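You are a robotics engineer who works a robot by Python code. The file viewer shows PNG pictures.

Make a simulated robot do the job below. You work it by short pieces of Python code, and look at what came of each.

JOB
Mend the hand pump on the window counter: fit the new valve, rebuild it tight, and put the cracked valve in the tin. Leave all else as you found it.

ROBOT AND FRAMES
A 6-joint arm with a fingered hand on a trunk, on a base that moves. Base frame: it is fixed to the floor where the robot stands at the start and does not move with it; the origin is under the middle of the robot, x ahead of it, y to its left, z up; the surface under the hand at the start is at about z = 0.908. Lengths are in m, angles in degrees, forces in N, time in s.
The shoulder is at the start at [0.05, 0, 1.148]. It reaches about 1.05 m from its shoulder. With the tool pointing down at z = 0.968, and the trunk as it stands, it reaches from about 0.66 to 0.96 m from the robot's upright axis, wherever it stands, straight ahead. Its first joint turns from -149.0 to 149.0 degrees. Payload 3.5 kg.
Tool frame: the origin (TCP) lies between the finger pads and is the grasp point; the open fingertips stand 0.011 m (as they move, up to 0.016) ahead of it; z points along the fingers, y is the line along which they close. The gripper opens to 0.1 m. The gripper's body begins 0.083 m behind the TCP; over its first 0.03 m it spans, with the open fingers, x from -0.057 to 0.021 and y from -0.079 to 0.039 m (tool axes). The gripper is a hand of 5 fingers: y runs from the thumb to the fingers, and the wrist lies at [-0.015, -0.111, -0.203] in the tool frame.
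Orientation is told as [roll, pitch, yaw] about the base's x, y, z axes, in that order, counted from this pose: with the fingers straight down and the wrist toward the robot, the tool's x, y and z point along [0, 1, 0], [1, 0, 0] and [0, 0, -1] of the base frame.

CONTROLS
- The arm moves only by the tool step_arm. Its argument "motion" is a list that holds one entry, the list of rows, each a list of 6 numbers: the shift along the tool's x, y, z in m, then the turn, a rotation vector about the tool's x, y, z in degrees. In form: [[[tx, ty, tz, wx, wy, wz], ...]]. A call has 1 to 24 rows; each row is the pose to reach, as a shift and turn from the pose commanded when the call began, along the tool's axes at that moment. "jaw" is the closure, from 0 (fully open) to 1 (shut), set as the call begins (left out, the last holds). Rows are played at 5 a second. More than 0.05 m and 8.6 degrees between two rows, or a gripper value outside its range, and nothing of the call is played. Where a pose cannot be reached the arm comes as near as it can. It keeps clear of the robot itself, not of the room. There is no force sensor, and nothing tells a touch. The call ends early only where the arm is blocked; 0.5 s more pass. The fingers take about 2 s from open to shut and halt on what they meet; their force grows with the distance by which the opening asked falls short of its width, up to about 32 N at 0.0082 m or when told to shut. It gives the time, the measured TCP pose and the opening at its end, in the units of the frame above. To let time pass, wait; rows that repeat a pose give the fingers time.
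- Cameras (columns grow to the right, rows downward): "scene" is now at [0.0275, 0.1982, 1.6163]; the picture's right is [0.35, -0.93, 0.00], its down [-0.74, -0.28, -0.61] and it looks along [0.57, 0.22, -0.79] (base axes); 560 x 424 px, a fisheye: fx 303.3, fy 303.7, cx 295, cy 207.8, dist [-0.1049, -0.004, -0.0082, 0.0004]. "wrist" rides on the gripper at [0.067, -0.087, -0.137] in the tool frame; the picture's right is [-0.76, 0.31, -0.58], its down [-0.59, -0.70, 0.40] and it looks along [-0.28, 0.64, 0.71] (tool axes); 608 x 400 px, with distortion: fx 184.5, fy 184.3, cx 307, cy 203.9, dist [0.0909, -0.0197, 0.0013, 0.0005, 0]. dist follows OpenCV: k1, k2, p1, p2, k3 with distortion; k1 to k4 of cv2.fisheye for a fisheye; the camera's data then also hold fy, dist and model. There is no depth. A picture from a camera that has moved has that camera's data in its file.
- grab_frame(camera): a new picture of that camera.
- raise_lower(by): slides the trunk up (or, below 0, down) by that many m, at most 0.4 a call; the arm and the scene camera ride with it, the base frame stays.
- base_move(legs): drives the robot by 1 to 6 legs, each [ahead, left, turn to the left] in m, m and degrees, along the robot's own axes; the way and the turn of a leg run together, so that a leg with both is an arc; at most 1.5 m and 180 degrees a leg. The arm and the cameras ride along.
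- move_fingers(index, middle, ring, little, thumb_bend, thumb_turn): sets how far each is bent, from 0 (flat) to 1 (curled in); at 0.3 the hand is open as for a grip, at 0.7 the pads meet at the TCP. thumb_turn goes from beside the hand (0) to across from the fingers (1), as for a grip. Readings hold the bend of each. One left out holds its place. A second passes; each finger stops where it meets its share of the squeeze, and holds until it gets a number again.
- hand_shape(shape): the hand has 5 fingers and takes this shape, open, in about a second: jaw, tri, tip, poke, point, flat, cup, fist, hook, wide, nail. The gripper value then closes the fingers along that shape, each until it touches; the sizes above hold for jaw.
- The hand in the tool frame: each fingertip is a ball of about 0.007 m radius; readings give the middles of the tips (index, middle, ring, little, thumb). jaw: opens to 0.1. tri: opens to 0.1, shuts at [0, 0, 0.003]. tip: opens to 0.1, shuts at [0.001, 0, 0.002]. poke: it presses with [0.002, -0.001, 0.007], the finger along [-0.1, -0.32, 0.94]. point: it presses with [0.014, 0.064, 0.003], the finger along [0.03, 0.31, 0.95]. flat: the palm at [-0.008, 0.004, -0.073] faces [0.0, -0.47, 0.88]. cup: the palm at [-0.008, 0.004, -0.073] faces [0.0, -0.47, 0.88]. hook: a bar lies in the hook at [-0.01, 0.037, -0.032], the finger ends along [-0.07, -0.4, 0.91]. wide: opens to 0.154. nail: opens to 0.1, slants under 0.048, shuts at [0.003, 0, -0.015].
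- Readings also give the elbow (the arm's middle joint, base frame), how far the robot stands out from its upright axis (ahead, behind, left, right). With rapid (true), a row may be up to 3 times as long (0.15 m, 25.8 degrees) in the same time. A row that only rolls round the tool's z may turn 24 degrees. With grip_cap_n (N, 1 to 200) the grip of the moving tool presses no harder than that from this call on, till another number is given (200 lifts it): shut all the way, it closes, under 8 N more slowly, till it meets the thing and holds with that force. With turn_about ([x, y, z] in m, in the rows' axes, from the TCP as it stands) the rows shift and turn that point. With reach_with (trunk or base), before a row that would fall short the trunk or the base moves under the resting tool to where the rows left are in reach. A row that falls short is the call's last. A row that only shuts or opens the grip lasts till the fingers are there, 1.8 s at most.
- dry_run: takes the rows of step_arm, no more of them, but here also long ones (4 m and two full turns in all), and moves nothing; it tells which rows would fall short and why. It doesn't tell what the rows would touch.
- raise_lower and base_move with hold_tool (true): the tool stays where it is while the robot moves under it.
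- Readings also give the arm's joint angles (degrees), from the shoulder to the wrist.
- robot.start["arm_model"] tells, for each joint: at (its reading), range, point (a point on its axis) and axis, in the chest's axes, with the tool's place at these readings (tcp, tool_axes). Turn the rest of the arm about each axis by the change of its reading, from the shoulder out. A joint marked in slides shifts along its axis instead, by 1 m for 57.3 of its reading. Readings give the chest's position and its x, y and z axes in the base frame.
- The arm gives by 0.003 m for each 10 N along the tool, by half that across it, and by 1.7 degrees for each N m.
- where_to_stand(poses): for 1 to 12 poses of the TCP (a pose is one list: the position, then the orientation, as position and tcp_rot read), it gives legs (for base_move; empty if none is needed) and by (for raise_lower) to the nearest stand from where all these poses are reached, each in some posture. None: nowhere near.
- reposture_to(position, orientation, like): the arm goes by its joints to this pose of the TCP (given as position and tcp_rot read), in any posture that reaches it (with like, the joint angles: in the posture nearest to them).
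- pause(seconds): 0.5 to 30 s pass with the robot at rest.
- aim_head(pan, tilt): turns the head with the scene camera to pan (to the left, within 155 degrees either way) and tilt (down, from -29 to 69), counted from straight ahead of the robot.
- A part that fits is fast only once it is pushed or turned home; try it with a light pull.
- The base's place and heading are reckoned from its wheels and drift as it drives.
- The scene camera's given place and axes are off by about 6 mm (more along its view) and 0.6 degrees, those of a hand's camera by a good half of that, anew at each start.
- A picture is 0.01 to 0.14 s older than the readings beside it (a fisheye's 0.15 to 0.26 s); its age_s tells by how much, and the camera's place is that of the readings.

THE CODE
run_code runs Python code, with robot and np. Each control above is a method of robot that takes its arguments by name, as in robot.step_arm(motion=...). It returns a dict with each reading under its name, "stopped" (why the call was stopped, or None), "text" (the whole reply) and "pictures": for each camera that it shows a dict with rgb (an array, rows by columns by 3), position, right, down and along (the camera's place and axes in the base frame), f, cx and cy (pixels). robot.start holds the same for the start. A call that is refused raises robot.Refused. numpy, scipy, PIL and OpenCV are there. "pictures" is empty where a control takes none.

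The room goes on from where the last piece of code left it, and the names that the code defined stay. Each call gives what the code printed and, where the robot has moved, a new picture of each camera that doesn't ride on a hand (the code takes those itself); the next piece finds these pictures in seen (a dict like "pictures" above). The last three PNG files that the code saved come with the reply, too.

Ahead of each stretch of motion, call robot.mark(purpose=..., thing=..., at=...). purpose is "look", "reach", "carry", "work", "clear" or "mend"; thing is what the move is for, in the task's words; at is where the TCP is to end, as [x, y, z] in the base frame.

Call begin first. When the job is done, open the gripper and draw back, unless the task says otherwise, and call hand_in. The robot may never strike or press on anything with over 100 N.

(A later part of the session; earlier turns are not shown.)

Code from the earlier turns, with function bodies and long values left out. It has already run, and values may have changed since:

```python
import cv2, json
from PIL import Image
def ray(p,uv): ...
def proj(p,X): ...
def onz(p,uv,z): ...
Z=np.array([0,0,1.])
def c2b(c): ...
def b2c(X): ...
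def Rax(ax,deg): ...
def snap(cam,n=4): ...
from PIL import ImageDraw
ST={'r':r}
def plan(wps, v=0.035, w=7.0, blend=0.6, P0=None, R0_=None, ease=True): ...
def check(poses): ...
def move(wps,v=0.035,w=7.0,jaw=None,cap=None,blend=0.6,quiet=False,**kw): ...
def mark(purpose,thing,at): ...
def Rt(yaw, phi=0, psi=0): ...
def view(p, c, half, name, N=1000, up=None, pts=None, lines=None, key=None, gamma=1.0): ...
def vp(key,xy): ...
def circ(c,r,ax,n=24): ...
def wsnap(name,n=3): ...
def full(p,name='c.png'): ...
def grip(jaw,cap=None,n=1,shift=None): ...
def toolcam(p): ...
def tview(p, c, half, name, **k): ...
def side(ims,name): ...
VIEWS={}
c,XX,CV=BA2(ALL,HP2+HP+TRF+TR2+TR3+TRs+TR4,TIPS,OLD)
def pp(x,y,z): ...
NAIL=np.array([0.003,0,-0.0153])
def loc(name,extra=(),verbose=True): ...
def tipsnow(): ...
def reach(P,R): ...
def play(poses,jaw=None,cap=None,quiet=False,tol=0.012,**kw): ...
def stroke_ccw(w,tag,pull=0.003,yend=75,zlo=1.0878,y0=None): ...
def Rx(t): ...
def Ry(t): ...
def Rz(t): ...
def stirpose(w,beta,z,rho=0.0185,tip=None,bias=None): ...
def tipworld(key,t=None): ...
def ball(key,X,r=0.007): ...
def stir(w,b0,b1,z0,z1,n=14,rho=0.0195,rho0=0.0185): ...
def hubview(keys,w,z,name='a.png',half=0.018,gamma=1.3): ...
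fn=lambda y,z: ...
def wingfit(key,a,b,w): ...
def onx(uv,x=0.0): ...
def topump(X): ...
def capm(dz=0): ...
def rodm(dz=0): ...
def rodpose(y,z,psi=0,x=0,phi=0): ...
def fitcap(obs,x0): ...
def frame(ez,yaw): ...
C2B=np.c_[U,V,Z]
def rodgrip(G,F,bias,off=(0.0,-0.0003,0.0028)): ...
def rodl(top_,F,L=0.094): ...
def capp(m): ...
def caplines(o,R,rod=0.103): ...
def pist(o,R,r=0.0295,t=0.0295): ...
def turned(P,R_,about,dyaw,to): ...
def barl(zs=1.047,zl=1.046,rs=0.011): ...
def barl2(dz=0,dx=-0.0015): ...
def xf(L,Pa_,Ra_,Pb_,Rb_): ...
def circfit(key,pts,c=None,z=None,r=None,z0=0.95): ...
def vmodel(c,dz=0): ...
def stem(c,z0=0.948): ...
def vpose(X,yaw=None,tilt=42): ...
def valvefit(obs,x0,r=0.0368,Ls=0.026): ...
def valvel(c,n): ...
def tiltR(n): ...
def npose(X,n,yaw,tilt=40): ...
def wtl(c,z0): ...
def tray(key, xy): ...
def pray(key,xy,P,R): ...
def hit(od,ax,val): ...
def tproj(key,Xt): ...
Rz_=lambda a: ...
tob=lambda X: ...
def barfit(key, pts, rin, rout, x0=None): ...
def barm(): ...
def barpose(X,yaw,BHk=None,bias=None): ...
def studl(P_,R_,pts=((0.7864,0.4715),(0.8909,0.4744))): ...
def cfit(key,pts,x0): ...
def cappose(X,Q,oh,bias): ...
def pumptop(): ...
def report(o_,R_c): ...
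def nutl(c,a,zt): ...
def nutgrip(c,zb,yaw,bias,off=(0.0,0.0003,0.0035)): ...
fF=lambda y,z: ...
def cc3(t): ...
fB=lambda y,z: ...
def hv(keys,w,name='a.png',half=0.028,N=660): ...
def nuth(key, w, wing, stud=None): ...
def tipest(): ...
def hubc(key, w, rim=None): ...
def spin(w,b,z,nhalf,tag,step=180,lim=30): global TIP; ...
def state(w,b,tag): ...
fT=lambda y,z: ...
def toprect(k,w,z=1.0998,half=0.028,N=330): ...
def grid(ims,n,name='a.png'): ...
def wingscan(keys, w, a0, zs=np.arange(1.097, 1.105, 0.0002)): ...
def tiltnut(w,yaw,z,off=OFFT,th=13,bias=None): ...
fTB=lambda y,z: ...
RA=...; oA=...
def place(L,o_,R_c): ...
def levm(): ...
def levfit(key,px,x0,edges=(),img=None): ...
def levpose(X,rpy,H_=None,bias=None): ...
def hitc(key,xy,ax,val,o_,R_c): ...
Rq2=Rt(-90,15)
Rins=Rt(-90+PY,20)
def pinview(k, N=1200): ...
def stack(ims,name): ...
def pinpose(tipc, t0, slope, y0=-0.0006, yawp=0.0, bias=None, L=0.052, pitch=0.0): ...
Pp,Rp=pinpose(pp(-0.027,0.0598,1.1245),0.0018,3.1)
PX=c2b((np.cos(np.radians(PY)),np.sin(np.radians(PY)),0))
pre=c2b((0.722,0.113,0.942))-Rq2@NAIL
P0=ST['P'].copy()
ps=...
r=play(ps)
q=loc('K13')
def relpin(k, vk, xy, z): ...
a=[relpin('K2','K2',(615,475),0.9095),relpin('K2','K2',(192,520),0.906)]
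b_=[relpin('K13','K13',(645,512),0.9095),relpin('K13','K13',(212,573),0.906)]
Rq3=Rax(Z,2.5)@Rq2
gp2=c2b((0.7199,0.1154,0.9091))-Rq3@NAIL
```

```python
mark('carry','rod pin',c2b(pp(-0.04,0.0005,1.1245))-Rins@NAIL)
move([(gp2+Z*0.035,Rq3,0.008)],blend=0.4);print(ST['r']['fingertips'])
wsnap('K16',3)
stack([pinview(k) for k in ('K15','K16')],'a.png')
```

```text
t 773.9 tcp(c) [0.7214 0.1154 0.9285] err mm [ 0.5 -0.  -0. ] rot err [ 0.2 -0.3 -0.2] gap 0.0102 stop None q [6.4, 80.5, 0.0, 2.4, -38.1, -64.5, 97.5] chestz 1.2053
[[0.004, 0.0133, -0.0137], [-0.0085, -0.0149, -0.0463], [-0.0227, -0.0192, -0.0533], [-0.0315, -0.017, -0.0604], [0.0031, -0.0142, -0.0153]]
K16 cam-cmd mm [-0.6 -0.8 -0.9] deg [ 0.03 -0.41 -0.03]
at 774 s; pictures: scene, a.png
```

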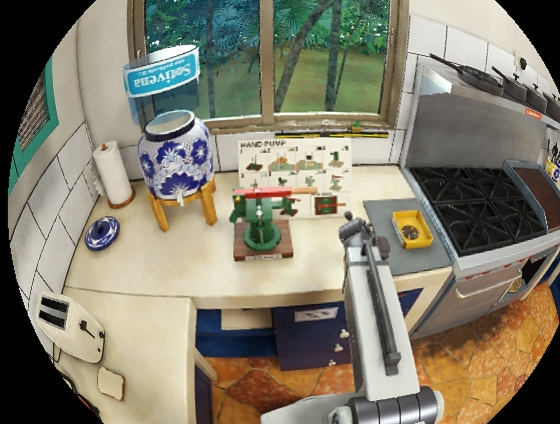

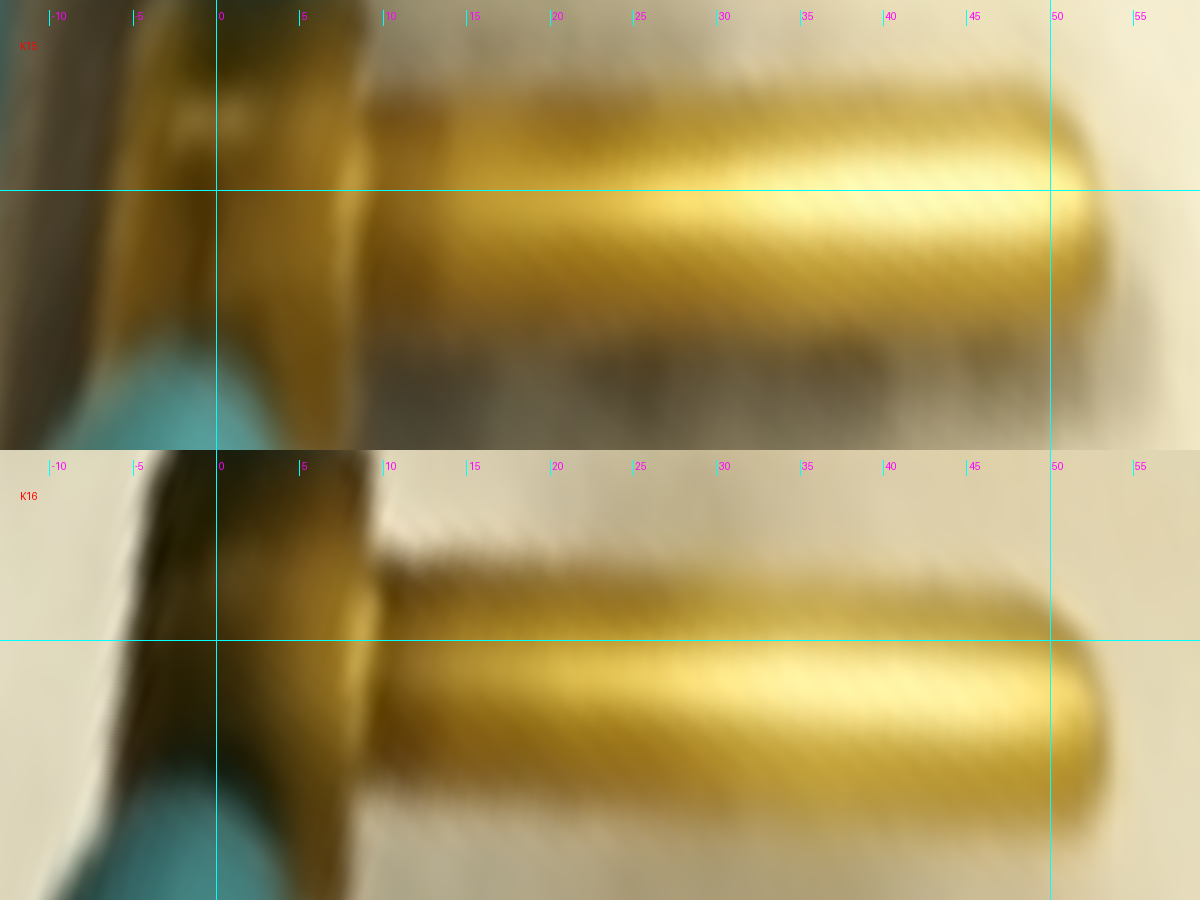

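```python
print(hitc('K1',(688,742),0,-0.0110,oA,RA))
Pp2,Rp2=pinpose(pp(-0.0185,0.0006,1.1246),0.00135,3.1,y0=-0.0003,L=0.0535,bias=c2b((0.0008,-0.0002,0.0012)))
print(b2c(Pp2))
ps=plan([(c2b((0.716,0.20,1.02)),Rt(-89,18),0.032),(c2b((0.722,0.40,1.112)),Rt(-90,22),0.038),(Pp2+c2b((-0.024,-0.003,0.001)),Rp2,0.025),(Pp2,Rp2,0.009)],blend=0.9);print(check(ps))
r=play(ps);print(r['fingertips'])
snap('wrist',1);wsnap('K17',4);q=loc('K17')
stack([pinview(k) for k in ('K16','K17')],'a.png')
view(q,pp(-0.02,0.0006,1.124),0.04,'b.png',N=1000,key='K17',gamma=0.8,lines=[[pp(-0.09,0.0006,1.1246),pp(-0.0114,0.0006,1.1246)],circ(pp(-0.011,0.0006,1.1246),0.0044,(1,0,0))])
full(q,'c.png')
```

```text
[-0.011   0.0005  0.047 ]
[0.7681 0.4727 1.1095]
rows 18; pan -30..6 lift 81..99 slide 1.1..7.9 r4 -43..-38 pitch -98..-65 r6 97..122
t 777.9 tcp(c) [0.7663 0.4743 1.1102] err mm [-1.8  1.5  0.7] rot err [0.1 0.1 0.2] gap 0.0102 stop None q [-29.7, 97.9, 0.0, 8.0, -42.8, -97.2, 121.2] chestz 1.2056
[[0.004, 0.0133, -0.0137], [-0.0085, -0.0149, -0.0463], [-0.0227, -0.0192, -0.0533], [-0.0315, -0.017, -0.0604], [0.0036, -0.0139, -0.0149]]
K17 cam-cmd mm [ 0.2  0.8 -0. ] deg [0.02 0.15 0.26]
K17 n 246 med px 0.12 true-cmd mm [-0.3 -0.2  1.5] deg [-0.08  0.22  0.24]
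at 778 s; pictures: scene, a.png, b.png, c.png
```

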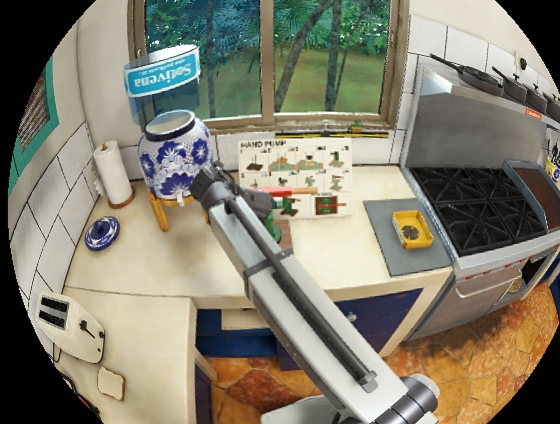

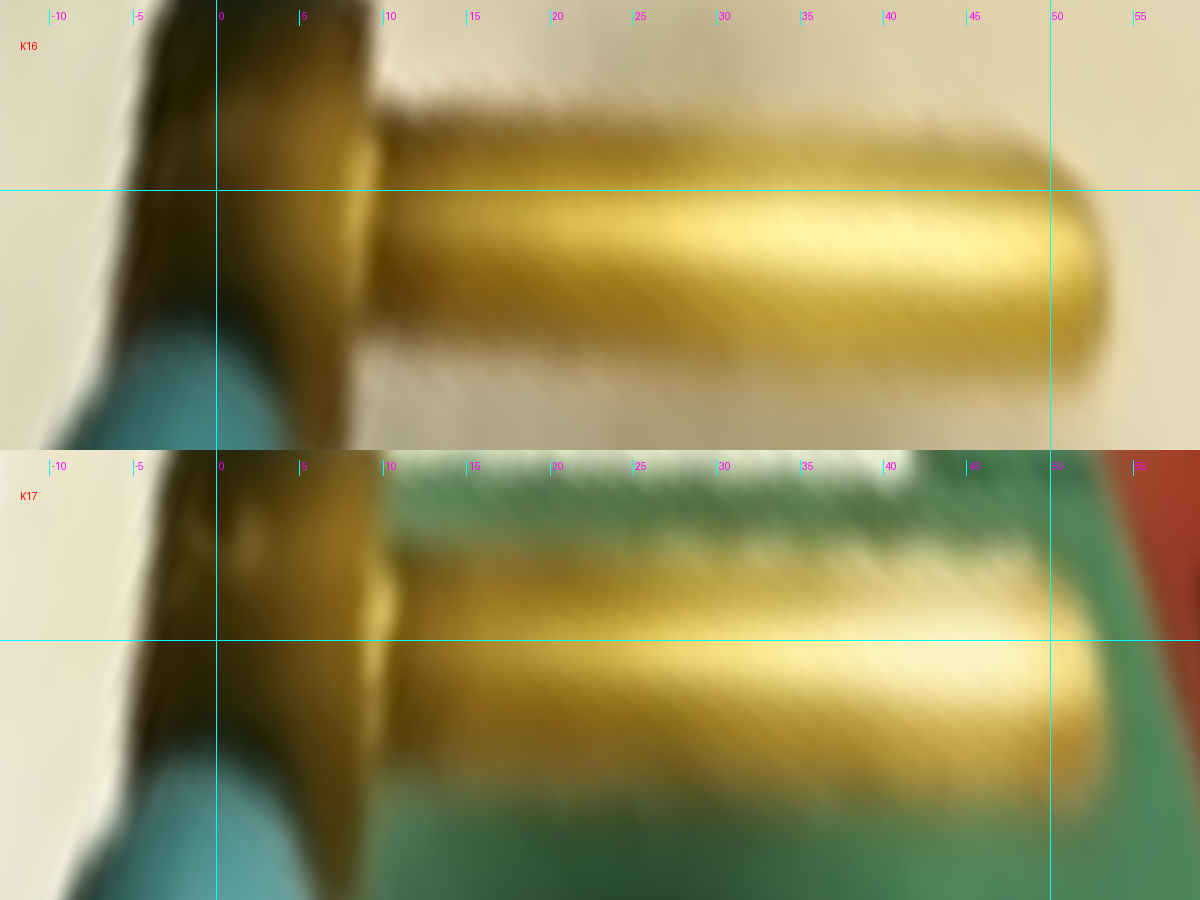

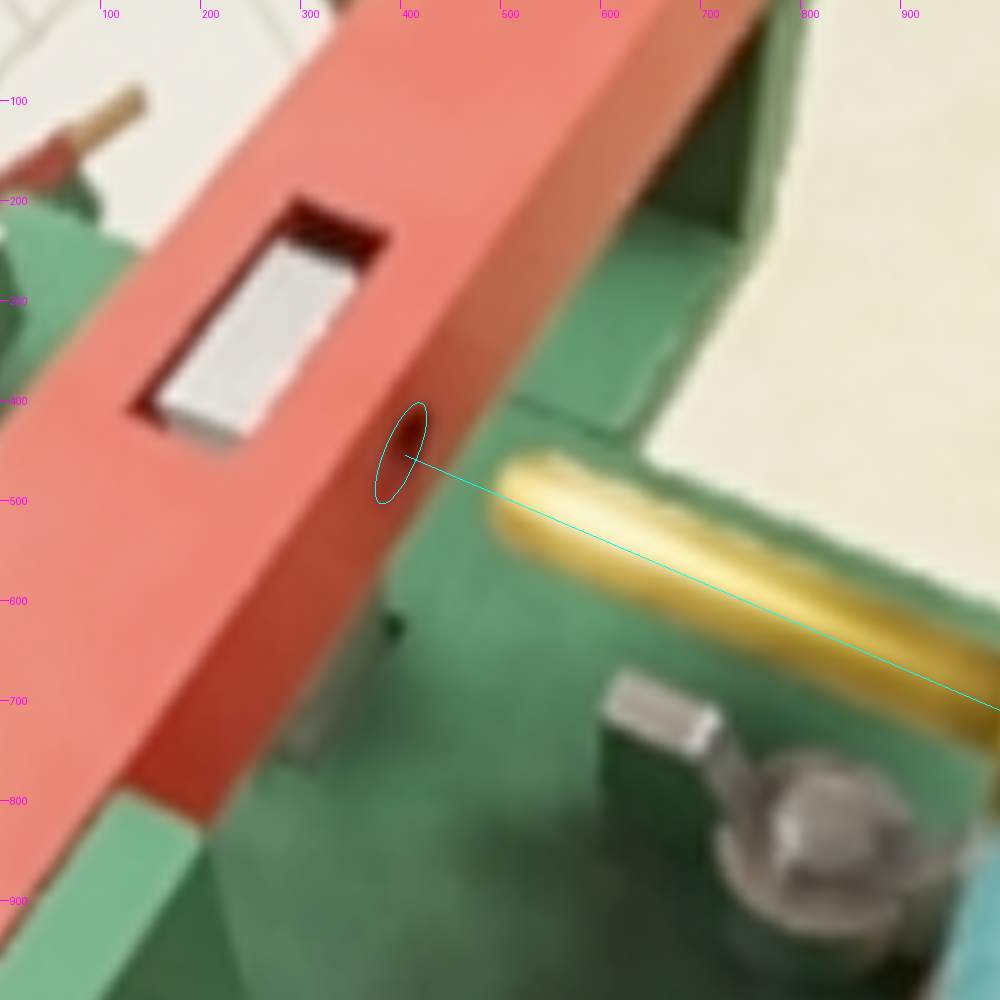

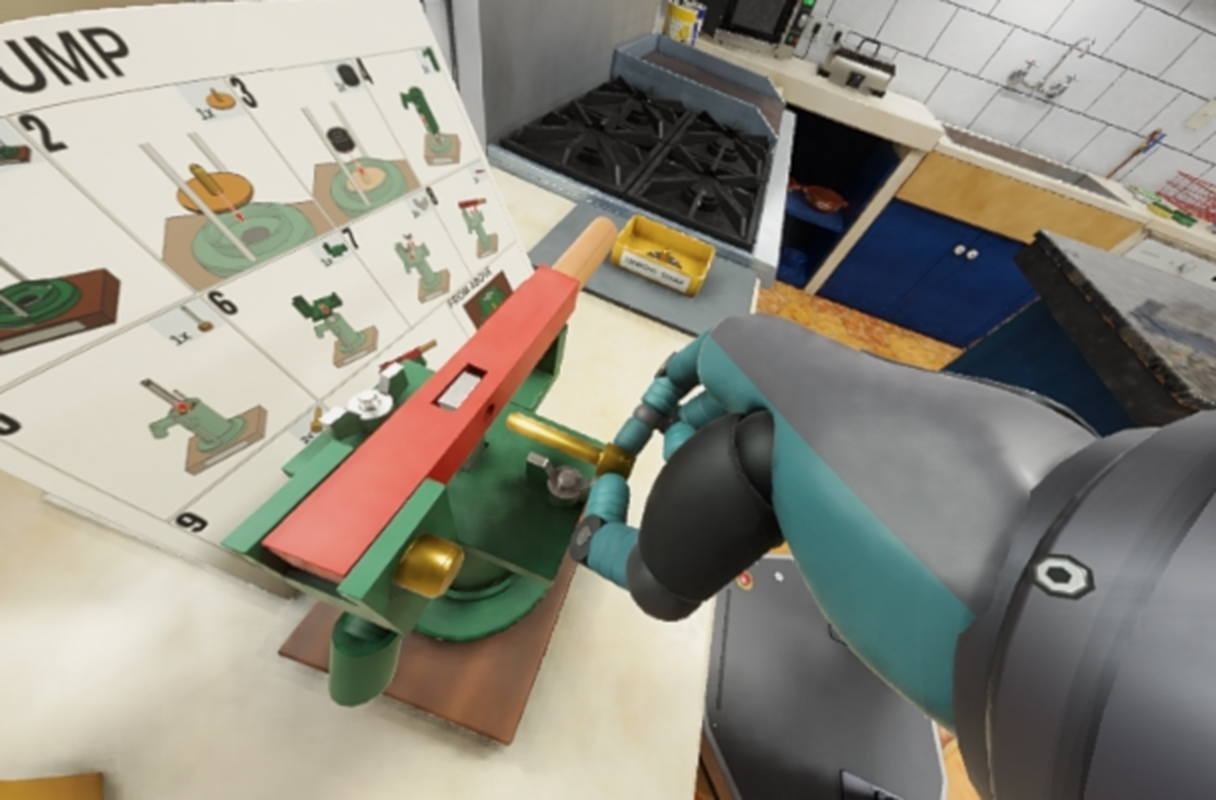

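```python
mark('work','push the rod pin in',Pp2+PX*0.036)
P2=Pp2+c2b((0,0.0007,-0.0003))
r=move([(P2+PX*0.003,Rp2,0.003),(P2+PX*0.0125,Rp2,0.003)],blend=0.4);print(r['fingertips'])
snap('wrist',1);wsnap('K18',3);q=loc('K18')
stack([pinview(k) for k in ('K17','K18')],'a.png')
view(q,pp(-0.02,0.0006,1.124),0.04,'b.png',N=1000,key='K18',gamma=0.8,lines=[[pp(-0.09,0.0006,1.1246),pp(-0.0114,0.0006,1.1246)]])
```

```text
t 779.4 tcp(c) [0.7801 0.4746 1.1091] err mm [-0.5  1.4 -0.1] rot err [0.1 0.1 0.2] gap 0.0103 stop None q [-29.2, 97.7, 0.0, 8.7, -42.8, -96.7, 121.0] chestz 1.2056
[[0.004, 0.0133, -0.0137], [-0.0085, -0.0149, -0.0463], [-0.0227, -0.0192, -0.0533], [-0.0315, -0.017, -0.0604], [0.0036, -0.0139, -0.0149]]
K18 cam-cmd mm [-0.1  1.4 -0.9] deg [-0.01  0.11  0.21]
K18 n 281 med px 0.14 true-cmd mm [ 0.  -0.   0.9] deg [-0.08  0.19  0.24]
at 779 s; pictures: scene, a.png, b.png
```

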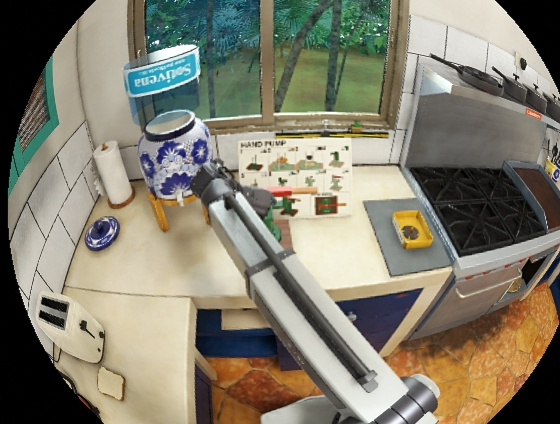

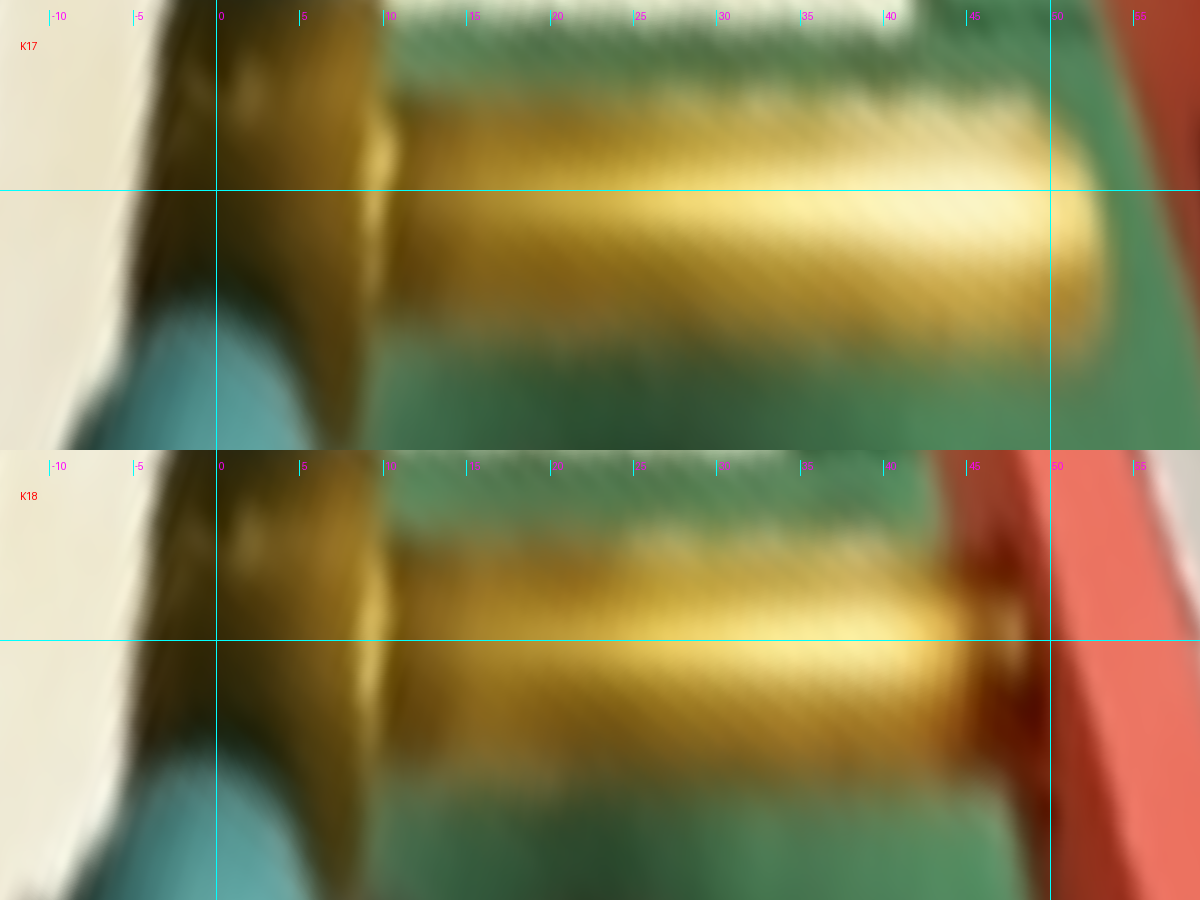

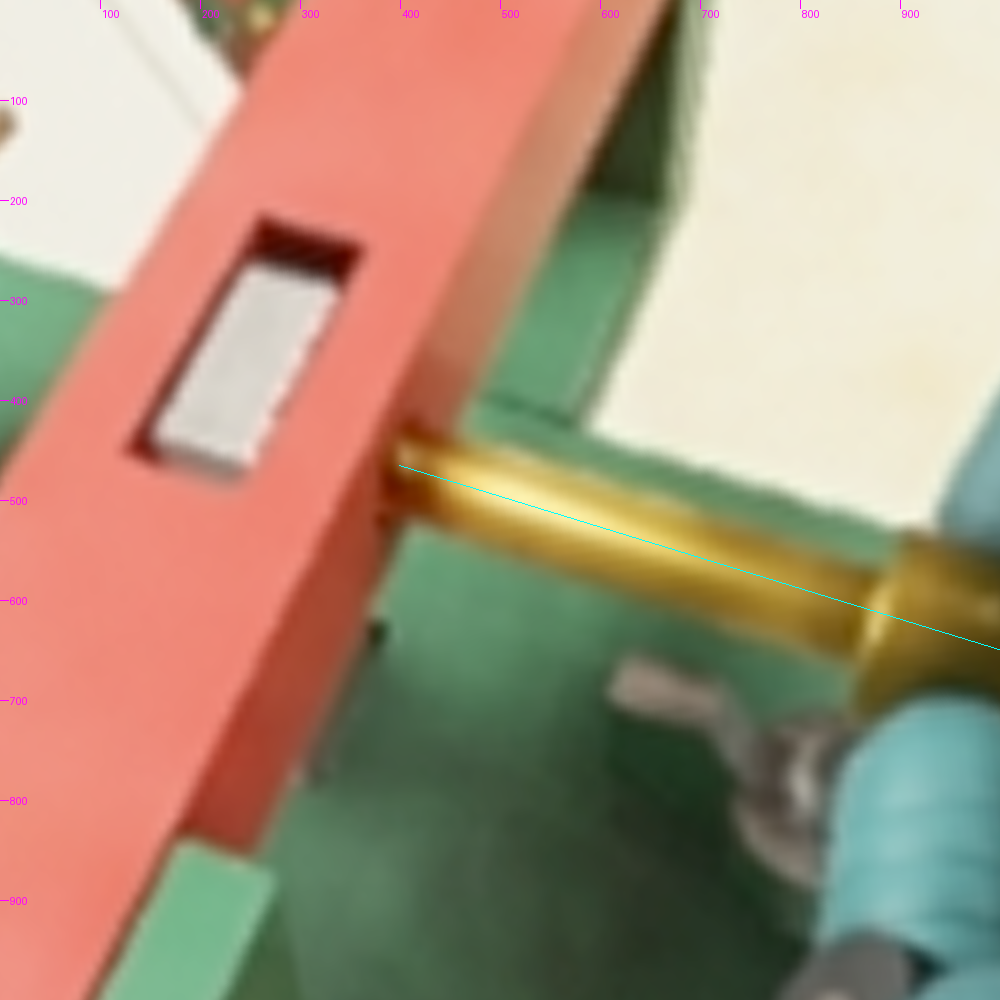

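```python
P2=P2+c2b((0,-0.0002,0.0005))
r=move([(P2+PX*0.0245,Rp2,0.003)],blend=0.4);print(r['fingertips'])
snap('wrist',1);wsnap('K19',3);q=loc('K19')
stack([pinview(k) for k in ('K18','K19')],'a.png')
view(q,pp(-0.025,0.025,1.124),0.06,'b.png',N=1100,key='K19',gamma=0.8,lines=[[pp(-0.09,0.0006,1.1246),pp(-0.0114,0.0006,1.1246)]]+caplines(oA,RA,0.054))
```

```text
t 780.7 tcp(c) [0.7924 0.4744 1.1093] err mm [-0.2  1.5 -0.4] rot err [0.1 0.1 0.2] gap 0.0103 stop None q [-28.6, 97.6, 0.0, 9.2, -42.8, -96.3, 120.7] chestz 1.2056
[[0.0041, 0.0114, -0.0145], [-0.0085, -0.0149, -0.0463], [-0.0227, -0.0192, -0.0533], [-0.0315, -0.017, -0.0604], [0.0036, -0.0139, -0.0149]]
K19 cam-cmd mm [-0.3  0.1  1.6] deg [-0.02  0.24  0.31]
K19 n 309 med px 0.14 true-cmd mm [-0.1 -0.7  0.8] deg [-0.08  0.26  0.25]
at 781 s; pictures: scene, a.png, b.png
```

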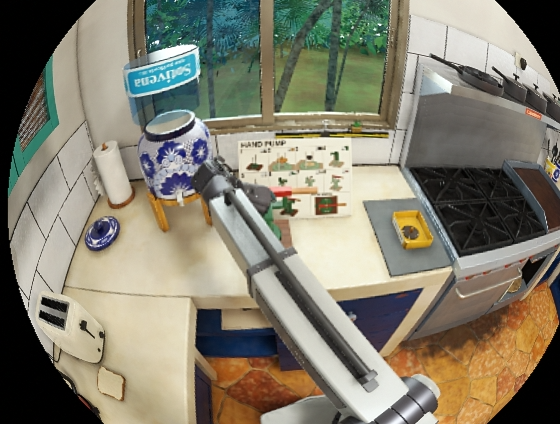

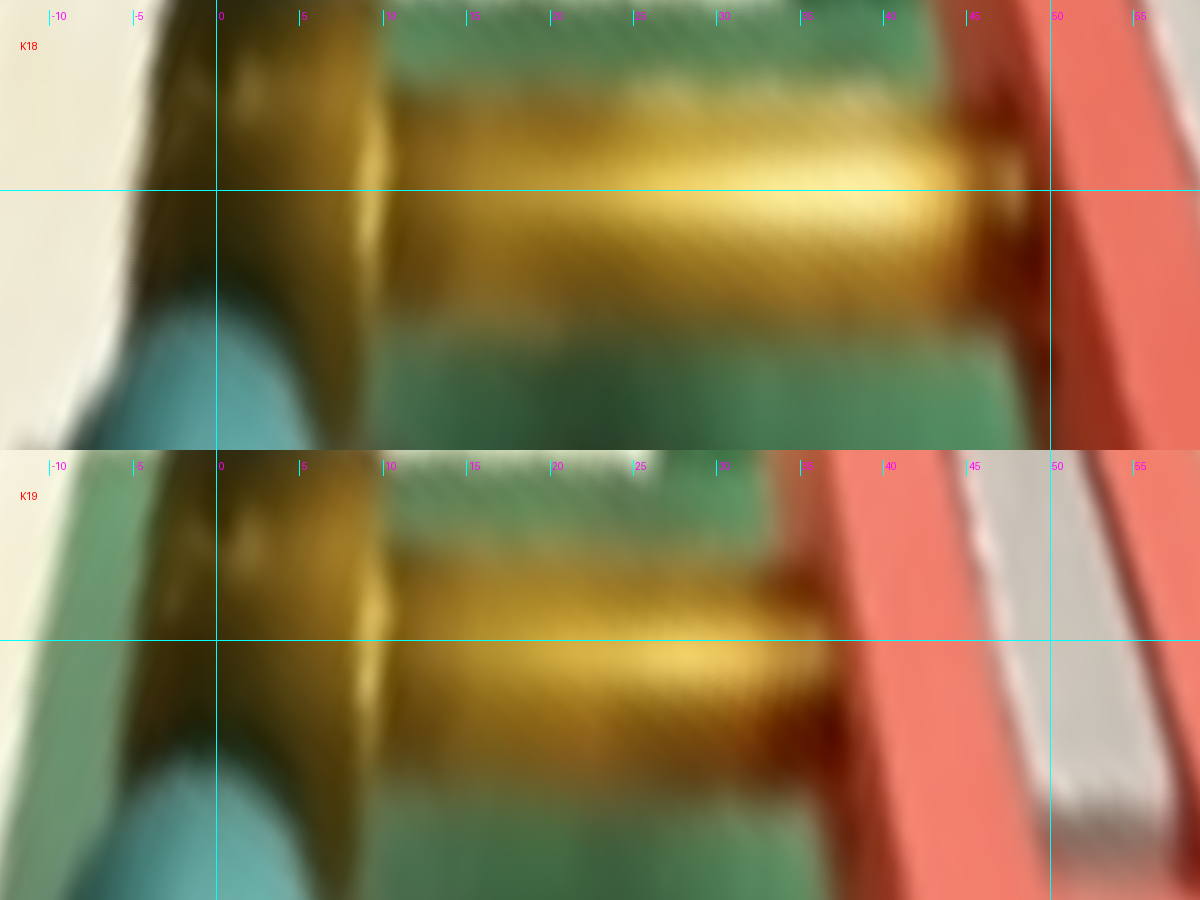

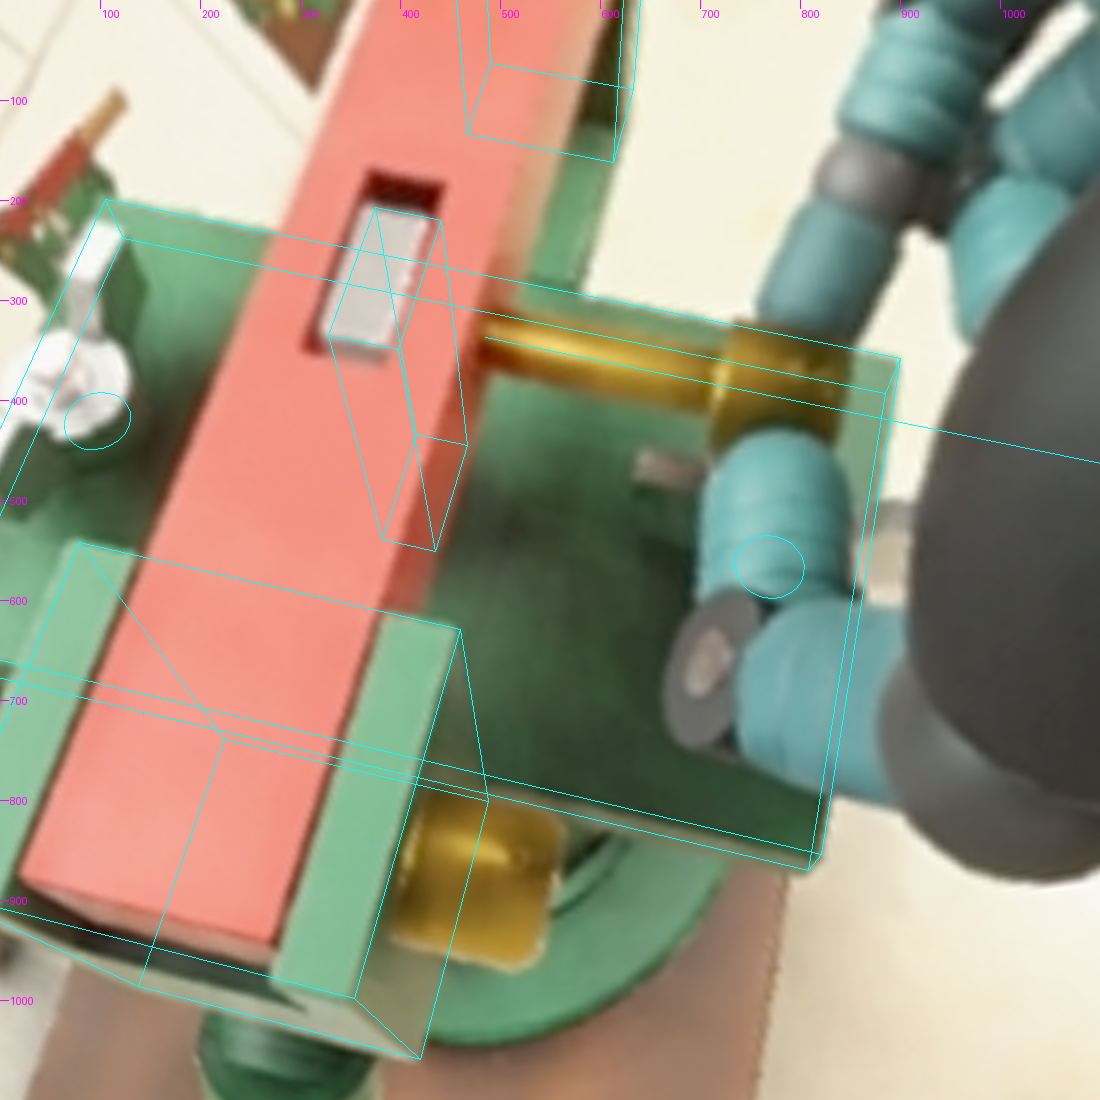

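```python
P2=P2+c2b((0,0.0003,0))
r=move([(P2+PX*0.0435,Rp2,0.004)],blend=0.4);print(r['fingertips'])
snap('wrist',1);wsnap('K20',3);q=loc('K20')
stack([pinview(k) for k in ('K19','K20')],'a.png')
view(q,pp(-0.01,0.025,1.124),0.06,'b.png',N=1100,key='K20',gamma=0.8,lines=caplines(oA,RA,0.054))
```

```text
t 782.3 tcp(c) [0.8116 0.4739 1.1091] err mm [ 0.   0.9 -0.6] rot err [0.1 0.1 0.2] gap 0.0105 stop None q [-27.8, 97.4, 0.0, 10.2, -42.7, -95.6, 120.2] chestz 1.2056
[[0.0041, 0.0114, -0.0145], [-0.0085, -0.0149, -0.0463], [-0.0227, -0.0192, -0.0533], [-0.0315, -0.017, -0.0604], [0.0036, -0.0139, -0.0149]]
K20 cam-cmd mm [ 0.4  1.1 -0.4] deg [0.03 0.18 0.27]
K20 n 346 med px 0.13 true-cmd mm [ 0.6 -0.8  0.6] deg [-0.09  0.23  0.26]
at 783 s; pictures: scene, a.png, b.png
```

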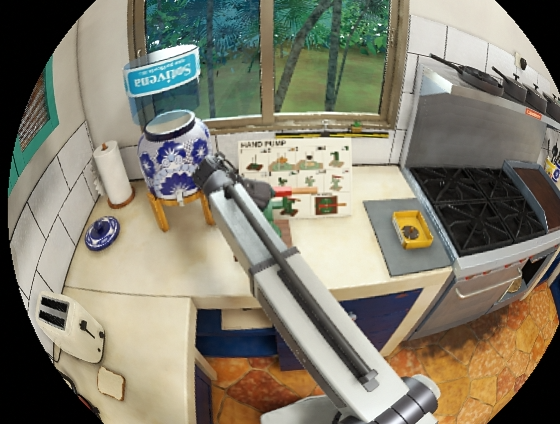

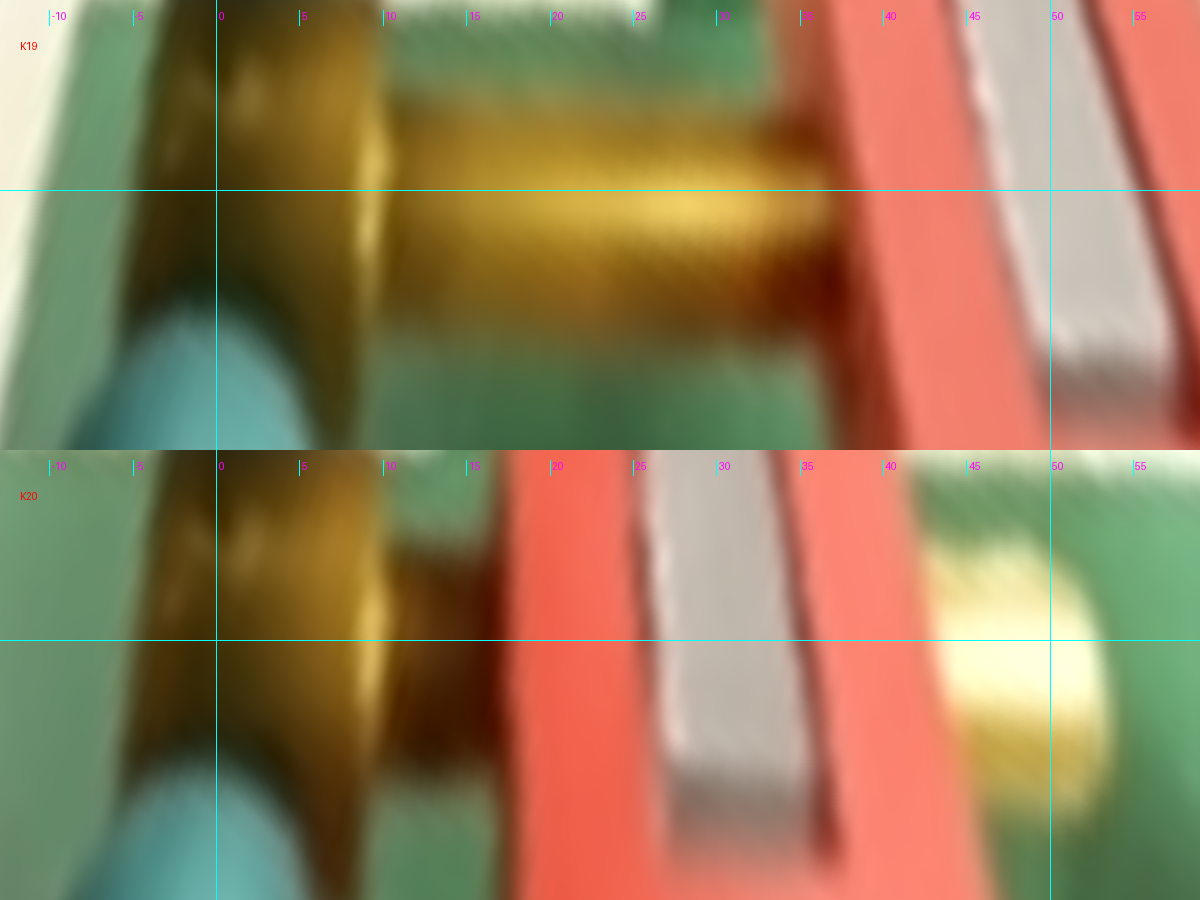

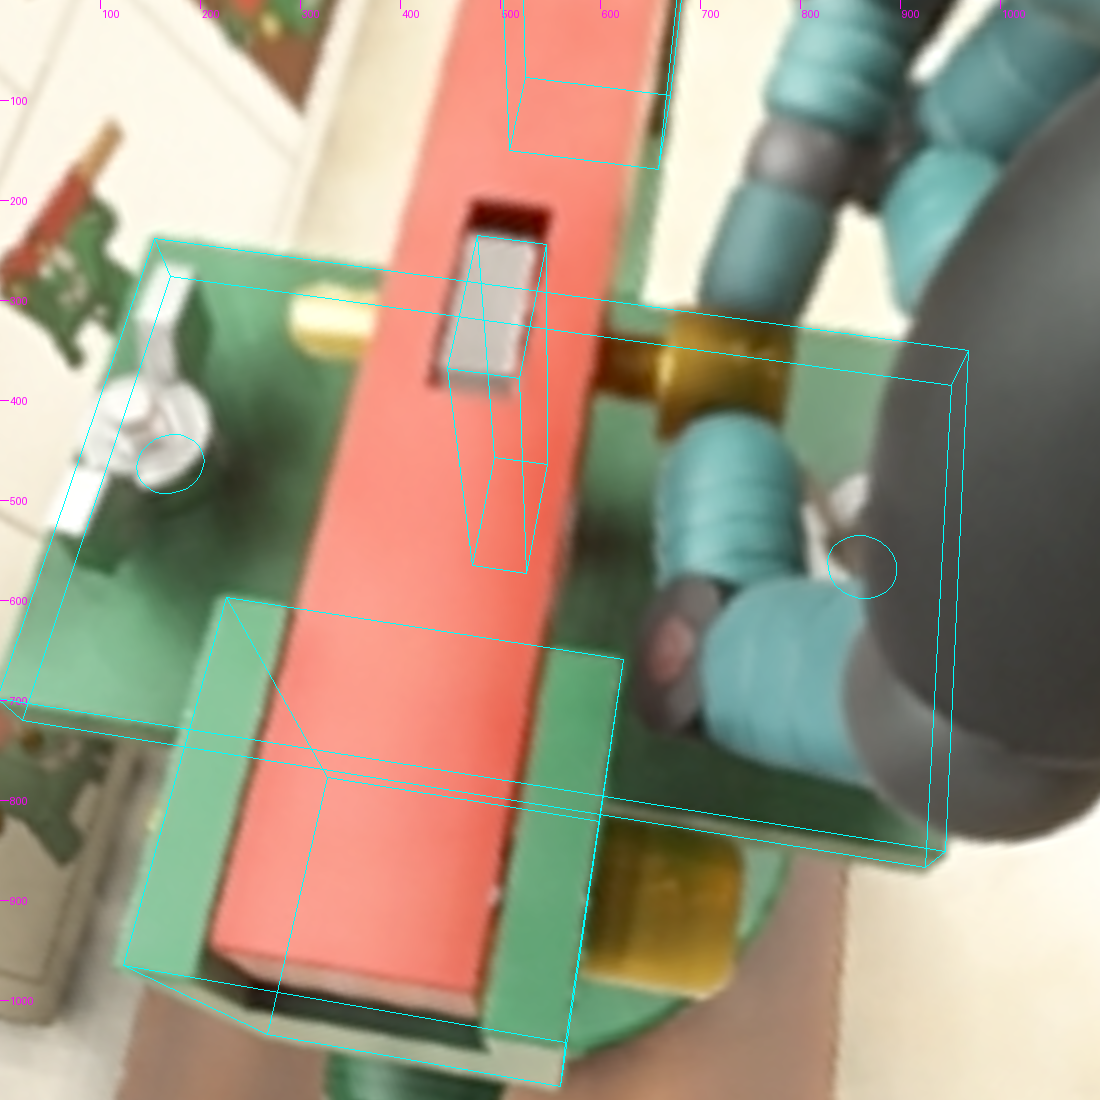

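```python
Pc=ST['P'].copy()
r=play([(Pc,Rp2),(Pc-PX*0.0005,Rp2),(Pc-PX*0.003,Rp2)],jaw=0.72,quiet=True);print(r['fingertips'])
BT=c2b((0.0006,-0.0006,0.0008))
def thumbat(x_,y_,z_=1.1245): return c2b(pp(x_,y_,z_))-Rp2@THB-BT
THB=tipsnow()[4];print(THB)
a0=thumbat(-0.047,-0.0015);a1=thumbat(-0.0330,-0.0015)
mark('work','press the rod pin home',a1)
back=Pc-PX*0.019
print(b2c(back),b2c(a0),b2c(a1))
r=move([(back,Rp2,0.008),(a0,Rp2,0.010),(a1,Rp2,0.0035)],blend=0.4);print(r['fingertips'])
snap('wrist',1);wsnap('K21',4);q=loc('K21')
view(q,pp(-0.005,0.025,1.124),0.06,'b.png',N=1100,key='K21',gamma=0.8,lines=caplines(oA,RA,0.054))
view(q,pp(-0.005,0.0,1.124),0.04,'a.png',N=900,key='K21z',gamma=0.7)
```

```text
[[0.0022, 0.0209, -0.0137], [-0.0092, -0.0121, -0.0326], [-0.0232, -0.0177, -0.0415], [-0.0333, -0.0159, -0.0491], [0.0024, -0.0216, -0.0158]]
[ 0.0034 -0.0226 -0.0152]
[0.7926 0.4732 1.1097] [0.7927 0.4484 1.1084] [0.8067 0.4482 1.1084]
t 787.5 tcp(c) [0.8071 0.4491 1.1077] err mm [ 0.4  0.8 -0.7] rot err [0.1 0.1 0.2] gap 0.0273 stop None q [-26.0, 97.5, 0.0, 9.4, -42.6, -94.5, 118.9] chestz 1.2056
[[0.0022, 0.0209, -0.0137], [-0.0092, -0.0121, -0.0326], [-0.0232, -0.0177, -0.0415], [-0.0333, -0.0159, -0.0491], [0.0024, -0.0218, -0.0153]]
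K21 cam-cmd mm [ 1.4 -0.6  0. ] deg [-0.04  0.23  0.22]
K21 n 302 med px 0.13 true-cmd mm [ 0.7 -0.7  1.4] deg [-0.07  0.27  0.24]
at 788 s; pictures: scene, b.png, a.png
```

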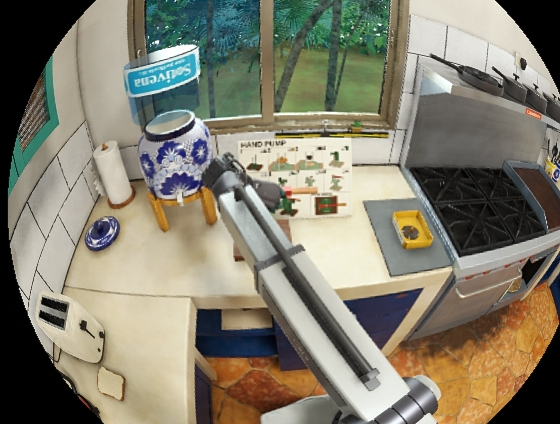

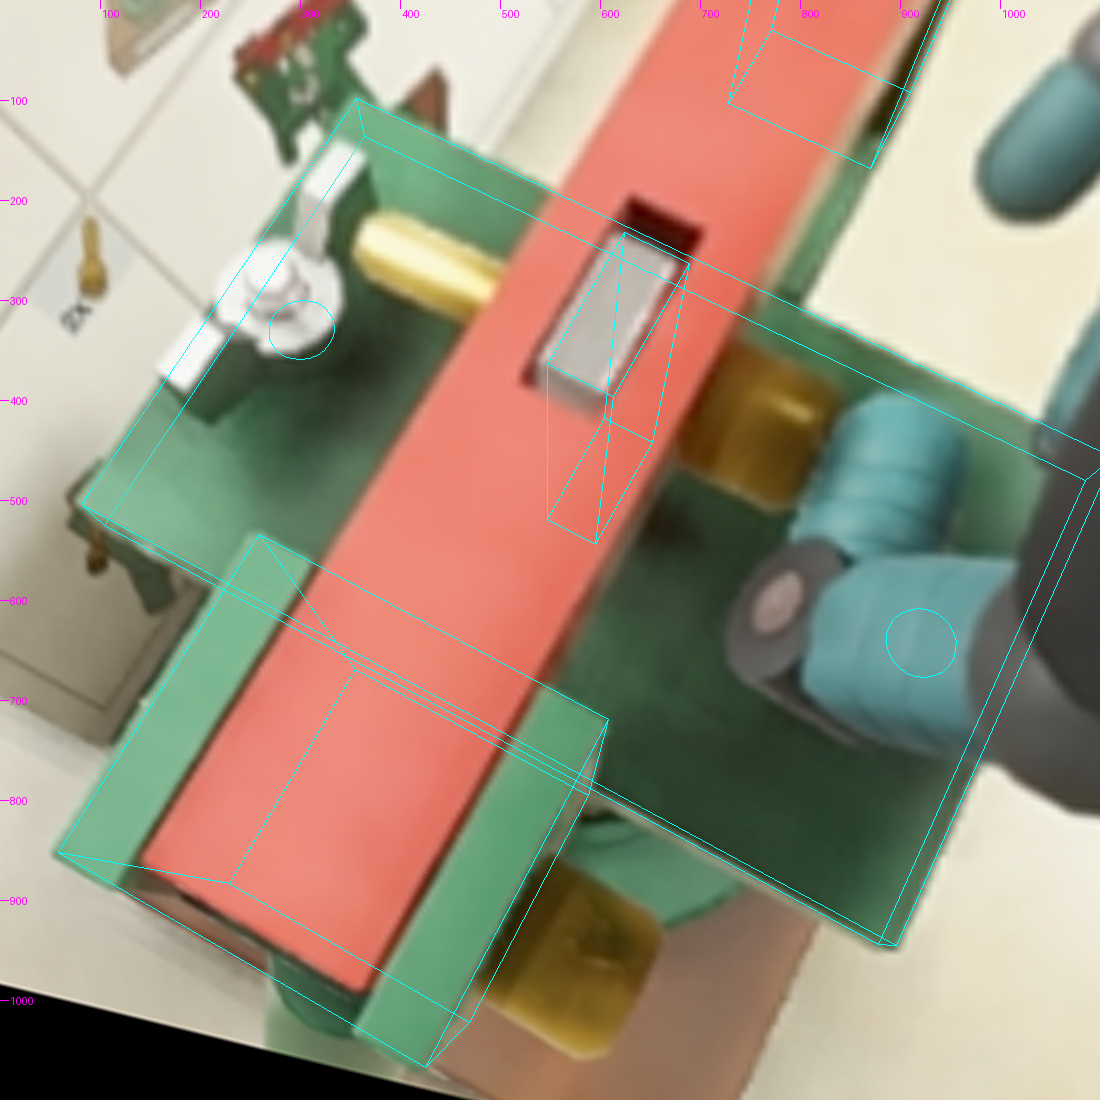

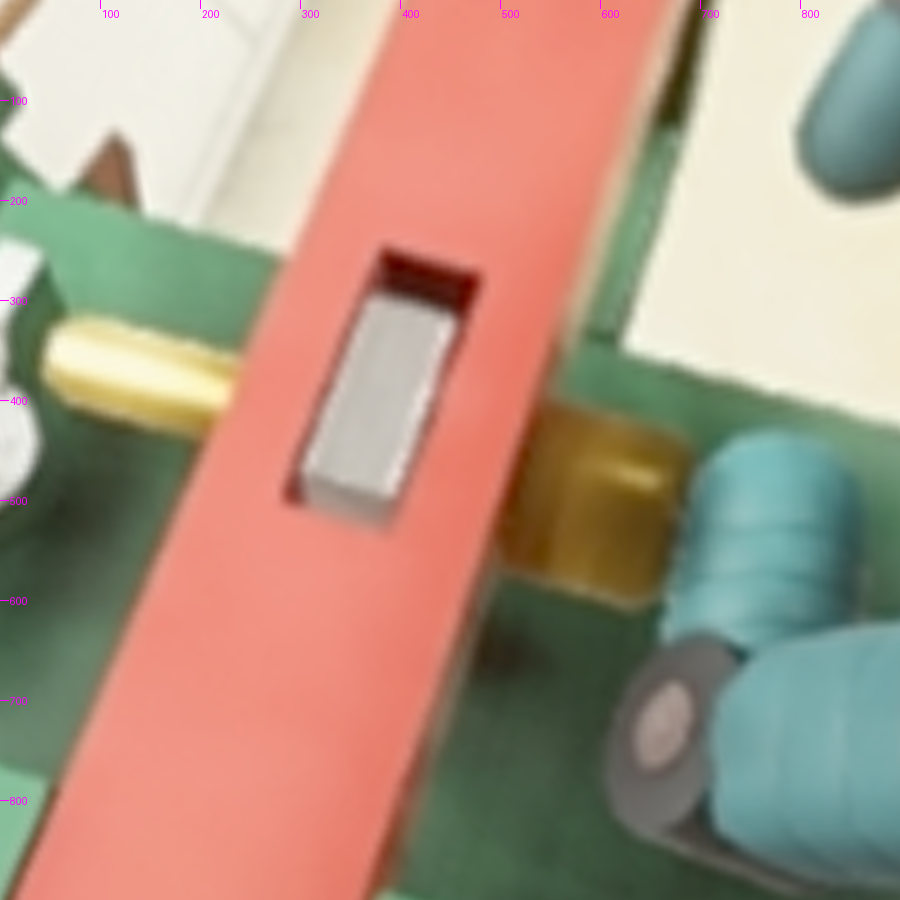

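```python
r=move([(a1+PX*0.0025,Rp2,0.0015)],blend=0.3);print(r['fingertips'])
snap('wrist',1);wsnap('K22',4);q=loc('K22')
def ptop(k,xr=(-0.045,0.045),yr=(-0.02,0.08),z=1.1245,res=0.00008,o_=None,R_c=None,gamma=0.7):
    p=CV[k];o_=np.r_[oA[:2],0] if o_ is None else o_;R_c=RA if R_c is None else R_c
    yaw=np.arctan2(R_c[1,0],R_c[0,0]);ex=np.array([np.cos(yaw),np.sin(yaw),0]);ey=np.array([-np.sin(yaw),np.cos(yaw),0])
    xs=np.arange(xr[1],xr[0],-res);ys=np.arange(yr[0],yr[1],res)
    X=np.r_[o_[:2],z]+xs[None,:,None]*ex+ys[:,None,None]*ey
    uv=proj(p,X.reshape(-1,3)@C2B.T).reshape(len(ys),len(xs),2).astype(np.float32)
    im=Image.fromarray(cv2.remap((255*(p['rgb']/255.)**gamma).astype(np.uint8),uv[...,0],uv[...,1],cv2.INTER_CUBIC));dr=ImageDraw.Draw(im)
    for mm in range(int(np.ceil(xr[0]*200))*5,int(xr[1]*1000)+1,5):
        xx=(xr[1]-mm/1000)/res
        for yy in range(0,len(ys),40): dr.line([(xx,yy),(xx,yy+3)],fill=(0,255,255))
        dr.text((xx+2,4),str(mm),fill=(255,0,255))
    dr.text((10,20),k,fill=(255,0,0));return im
print(np.allclose(c2b((1,2,3)),C2B@np.array([1,2,3.])))
stack([ptop(k,yr=(-0.012,0.012)) for k in ('K20','K21','K22')],'a.png')
```

```text
t 788.6 tcp(c) [0.8095 0.4495 1.1081] err mm [ 0.3  1.3 -0.3] rot err [0.1 0.1 0.2] gap 0.0278 stop None q [-26.0, 97.6, 0.0, 9.5, -42.6, -94.4, 118.7] chestz 1.2056
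[[0.0022, 0.0209, -0.0137], [-0.0092, -0.0121, -0.0326], [-0.0232, -0.0177, -0.0415], [-0.0333, -0.0159, -0.0491], [0.0024, -0.0218, -0.0153]]
K22 cam-cmd mm [ 0.2 -0.5  0.2] deg [-0.08 -0.08 -0.15]
K22 n 303 med px 0.13 true-cmd mm [ 0.3 -0.7  1.7] deg [-0.14  0.04 -0.12]
True
at 789 s; pictures: scene, a.png
```

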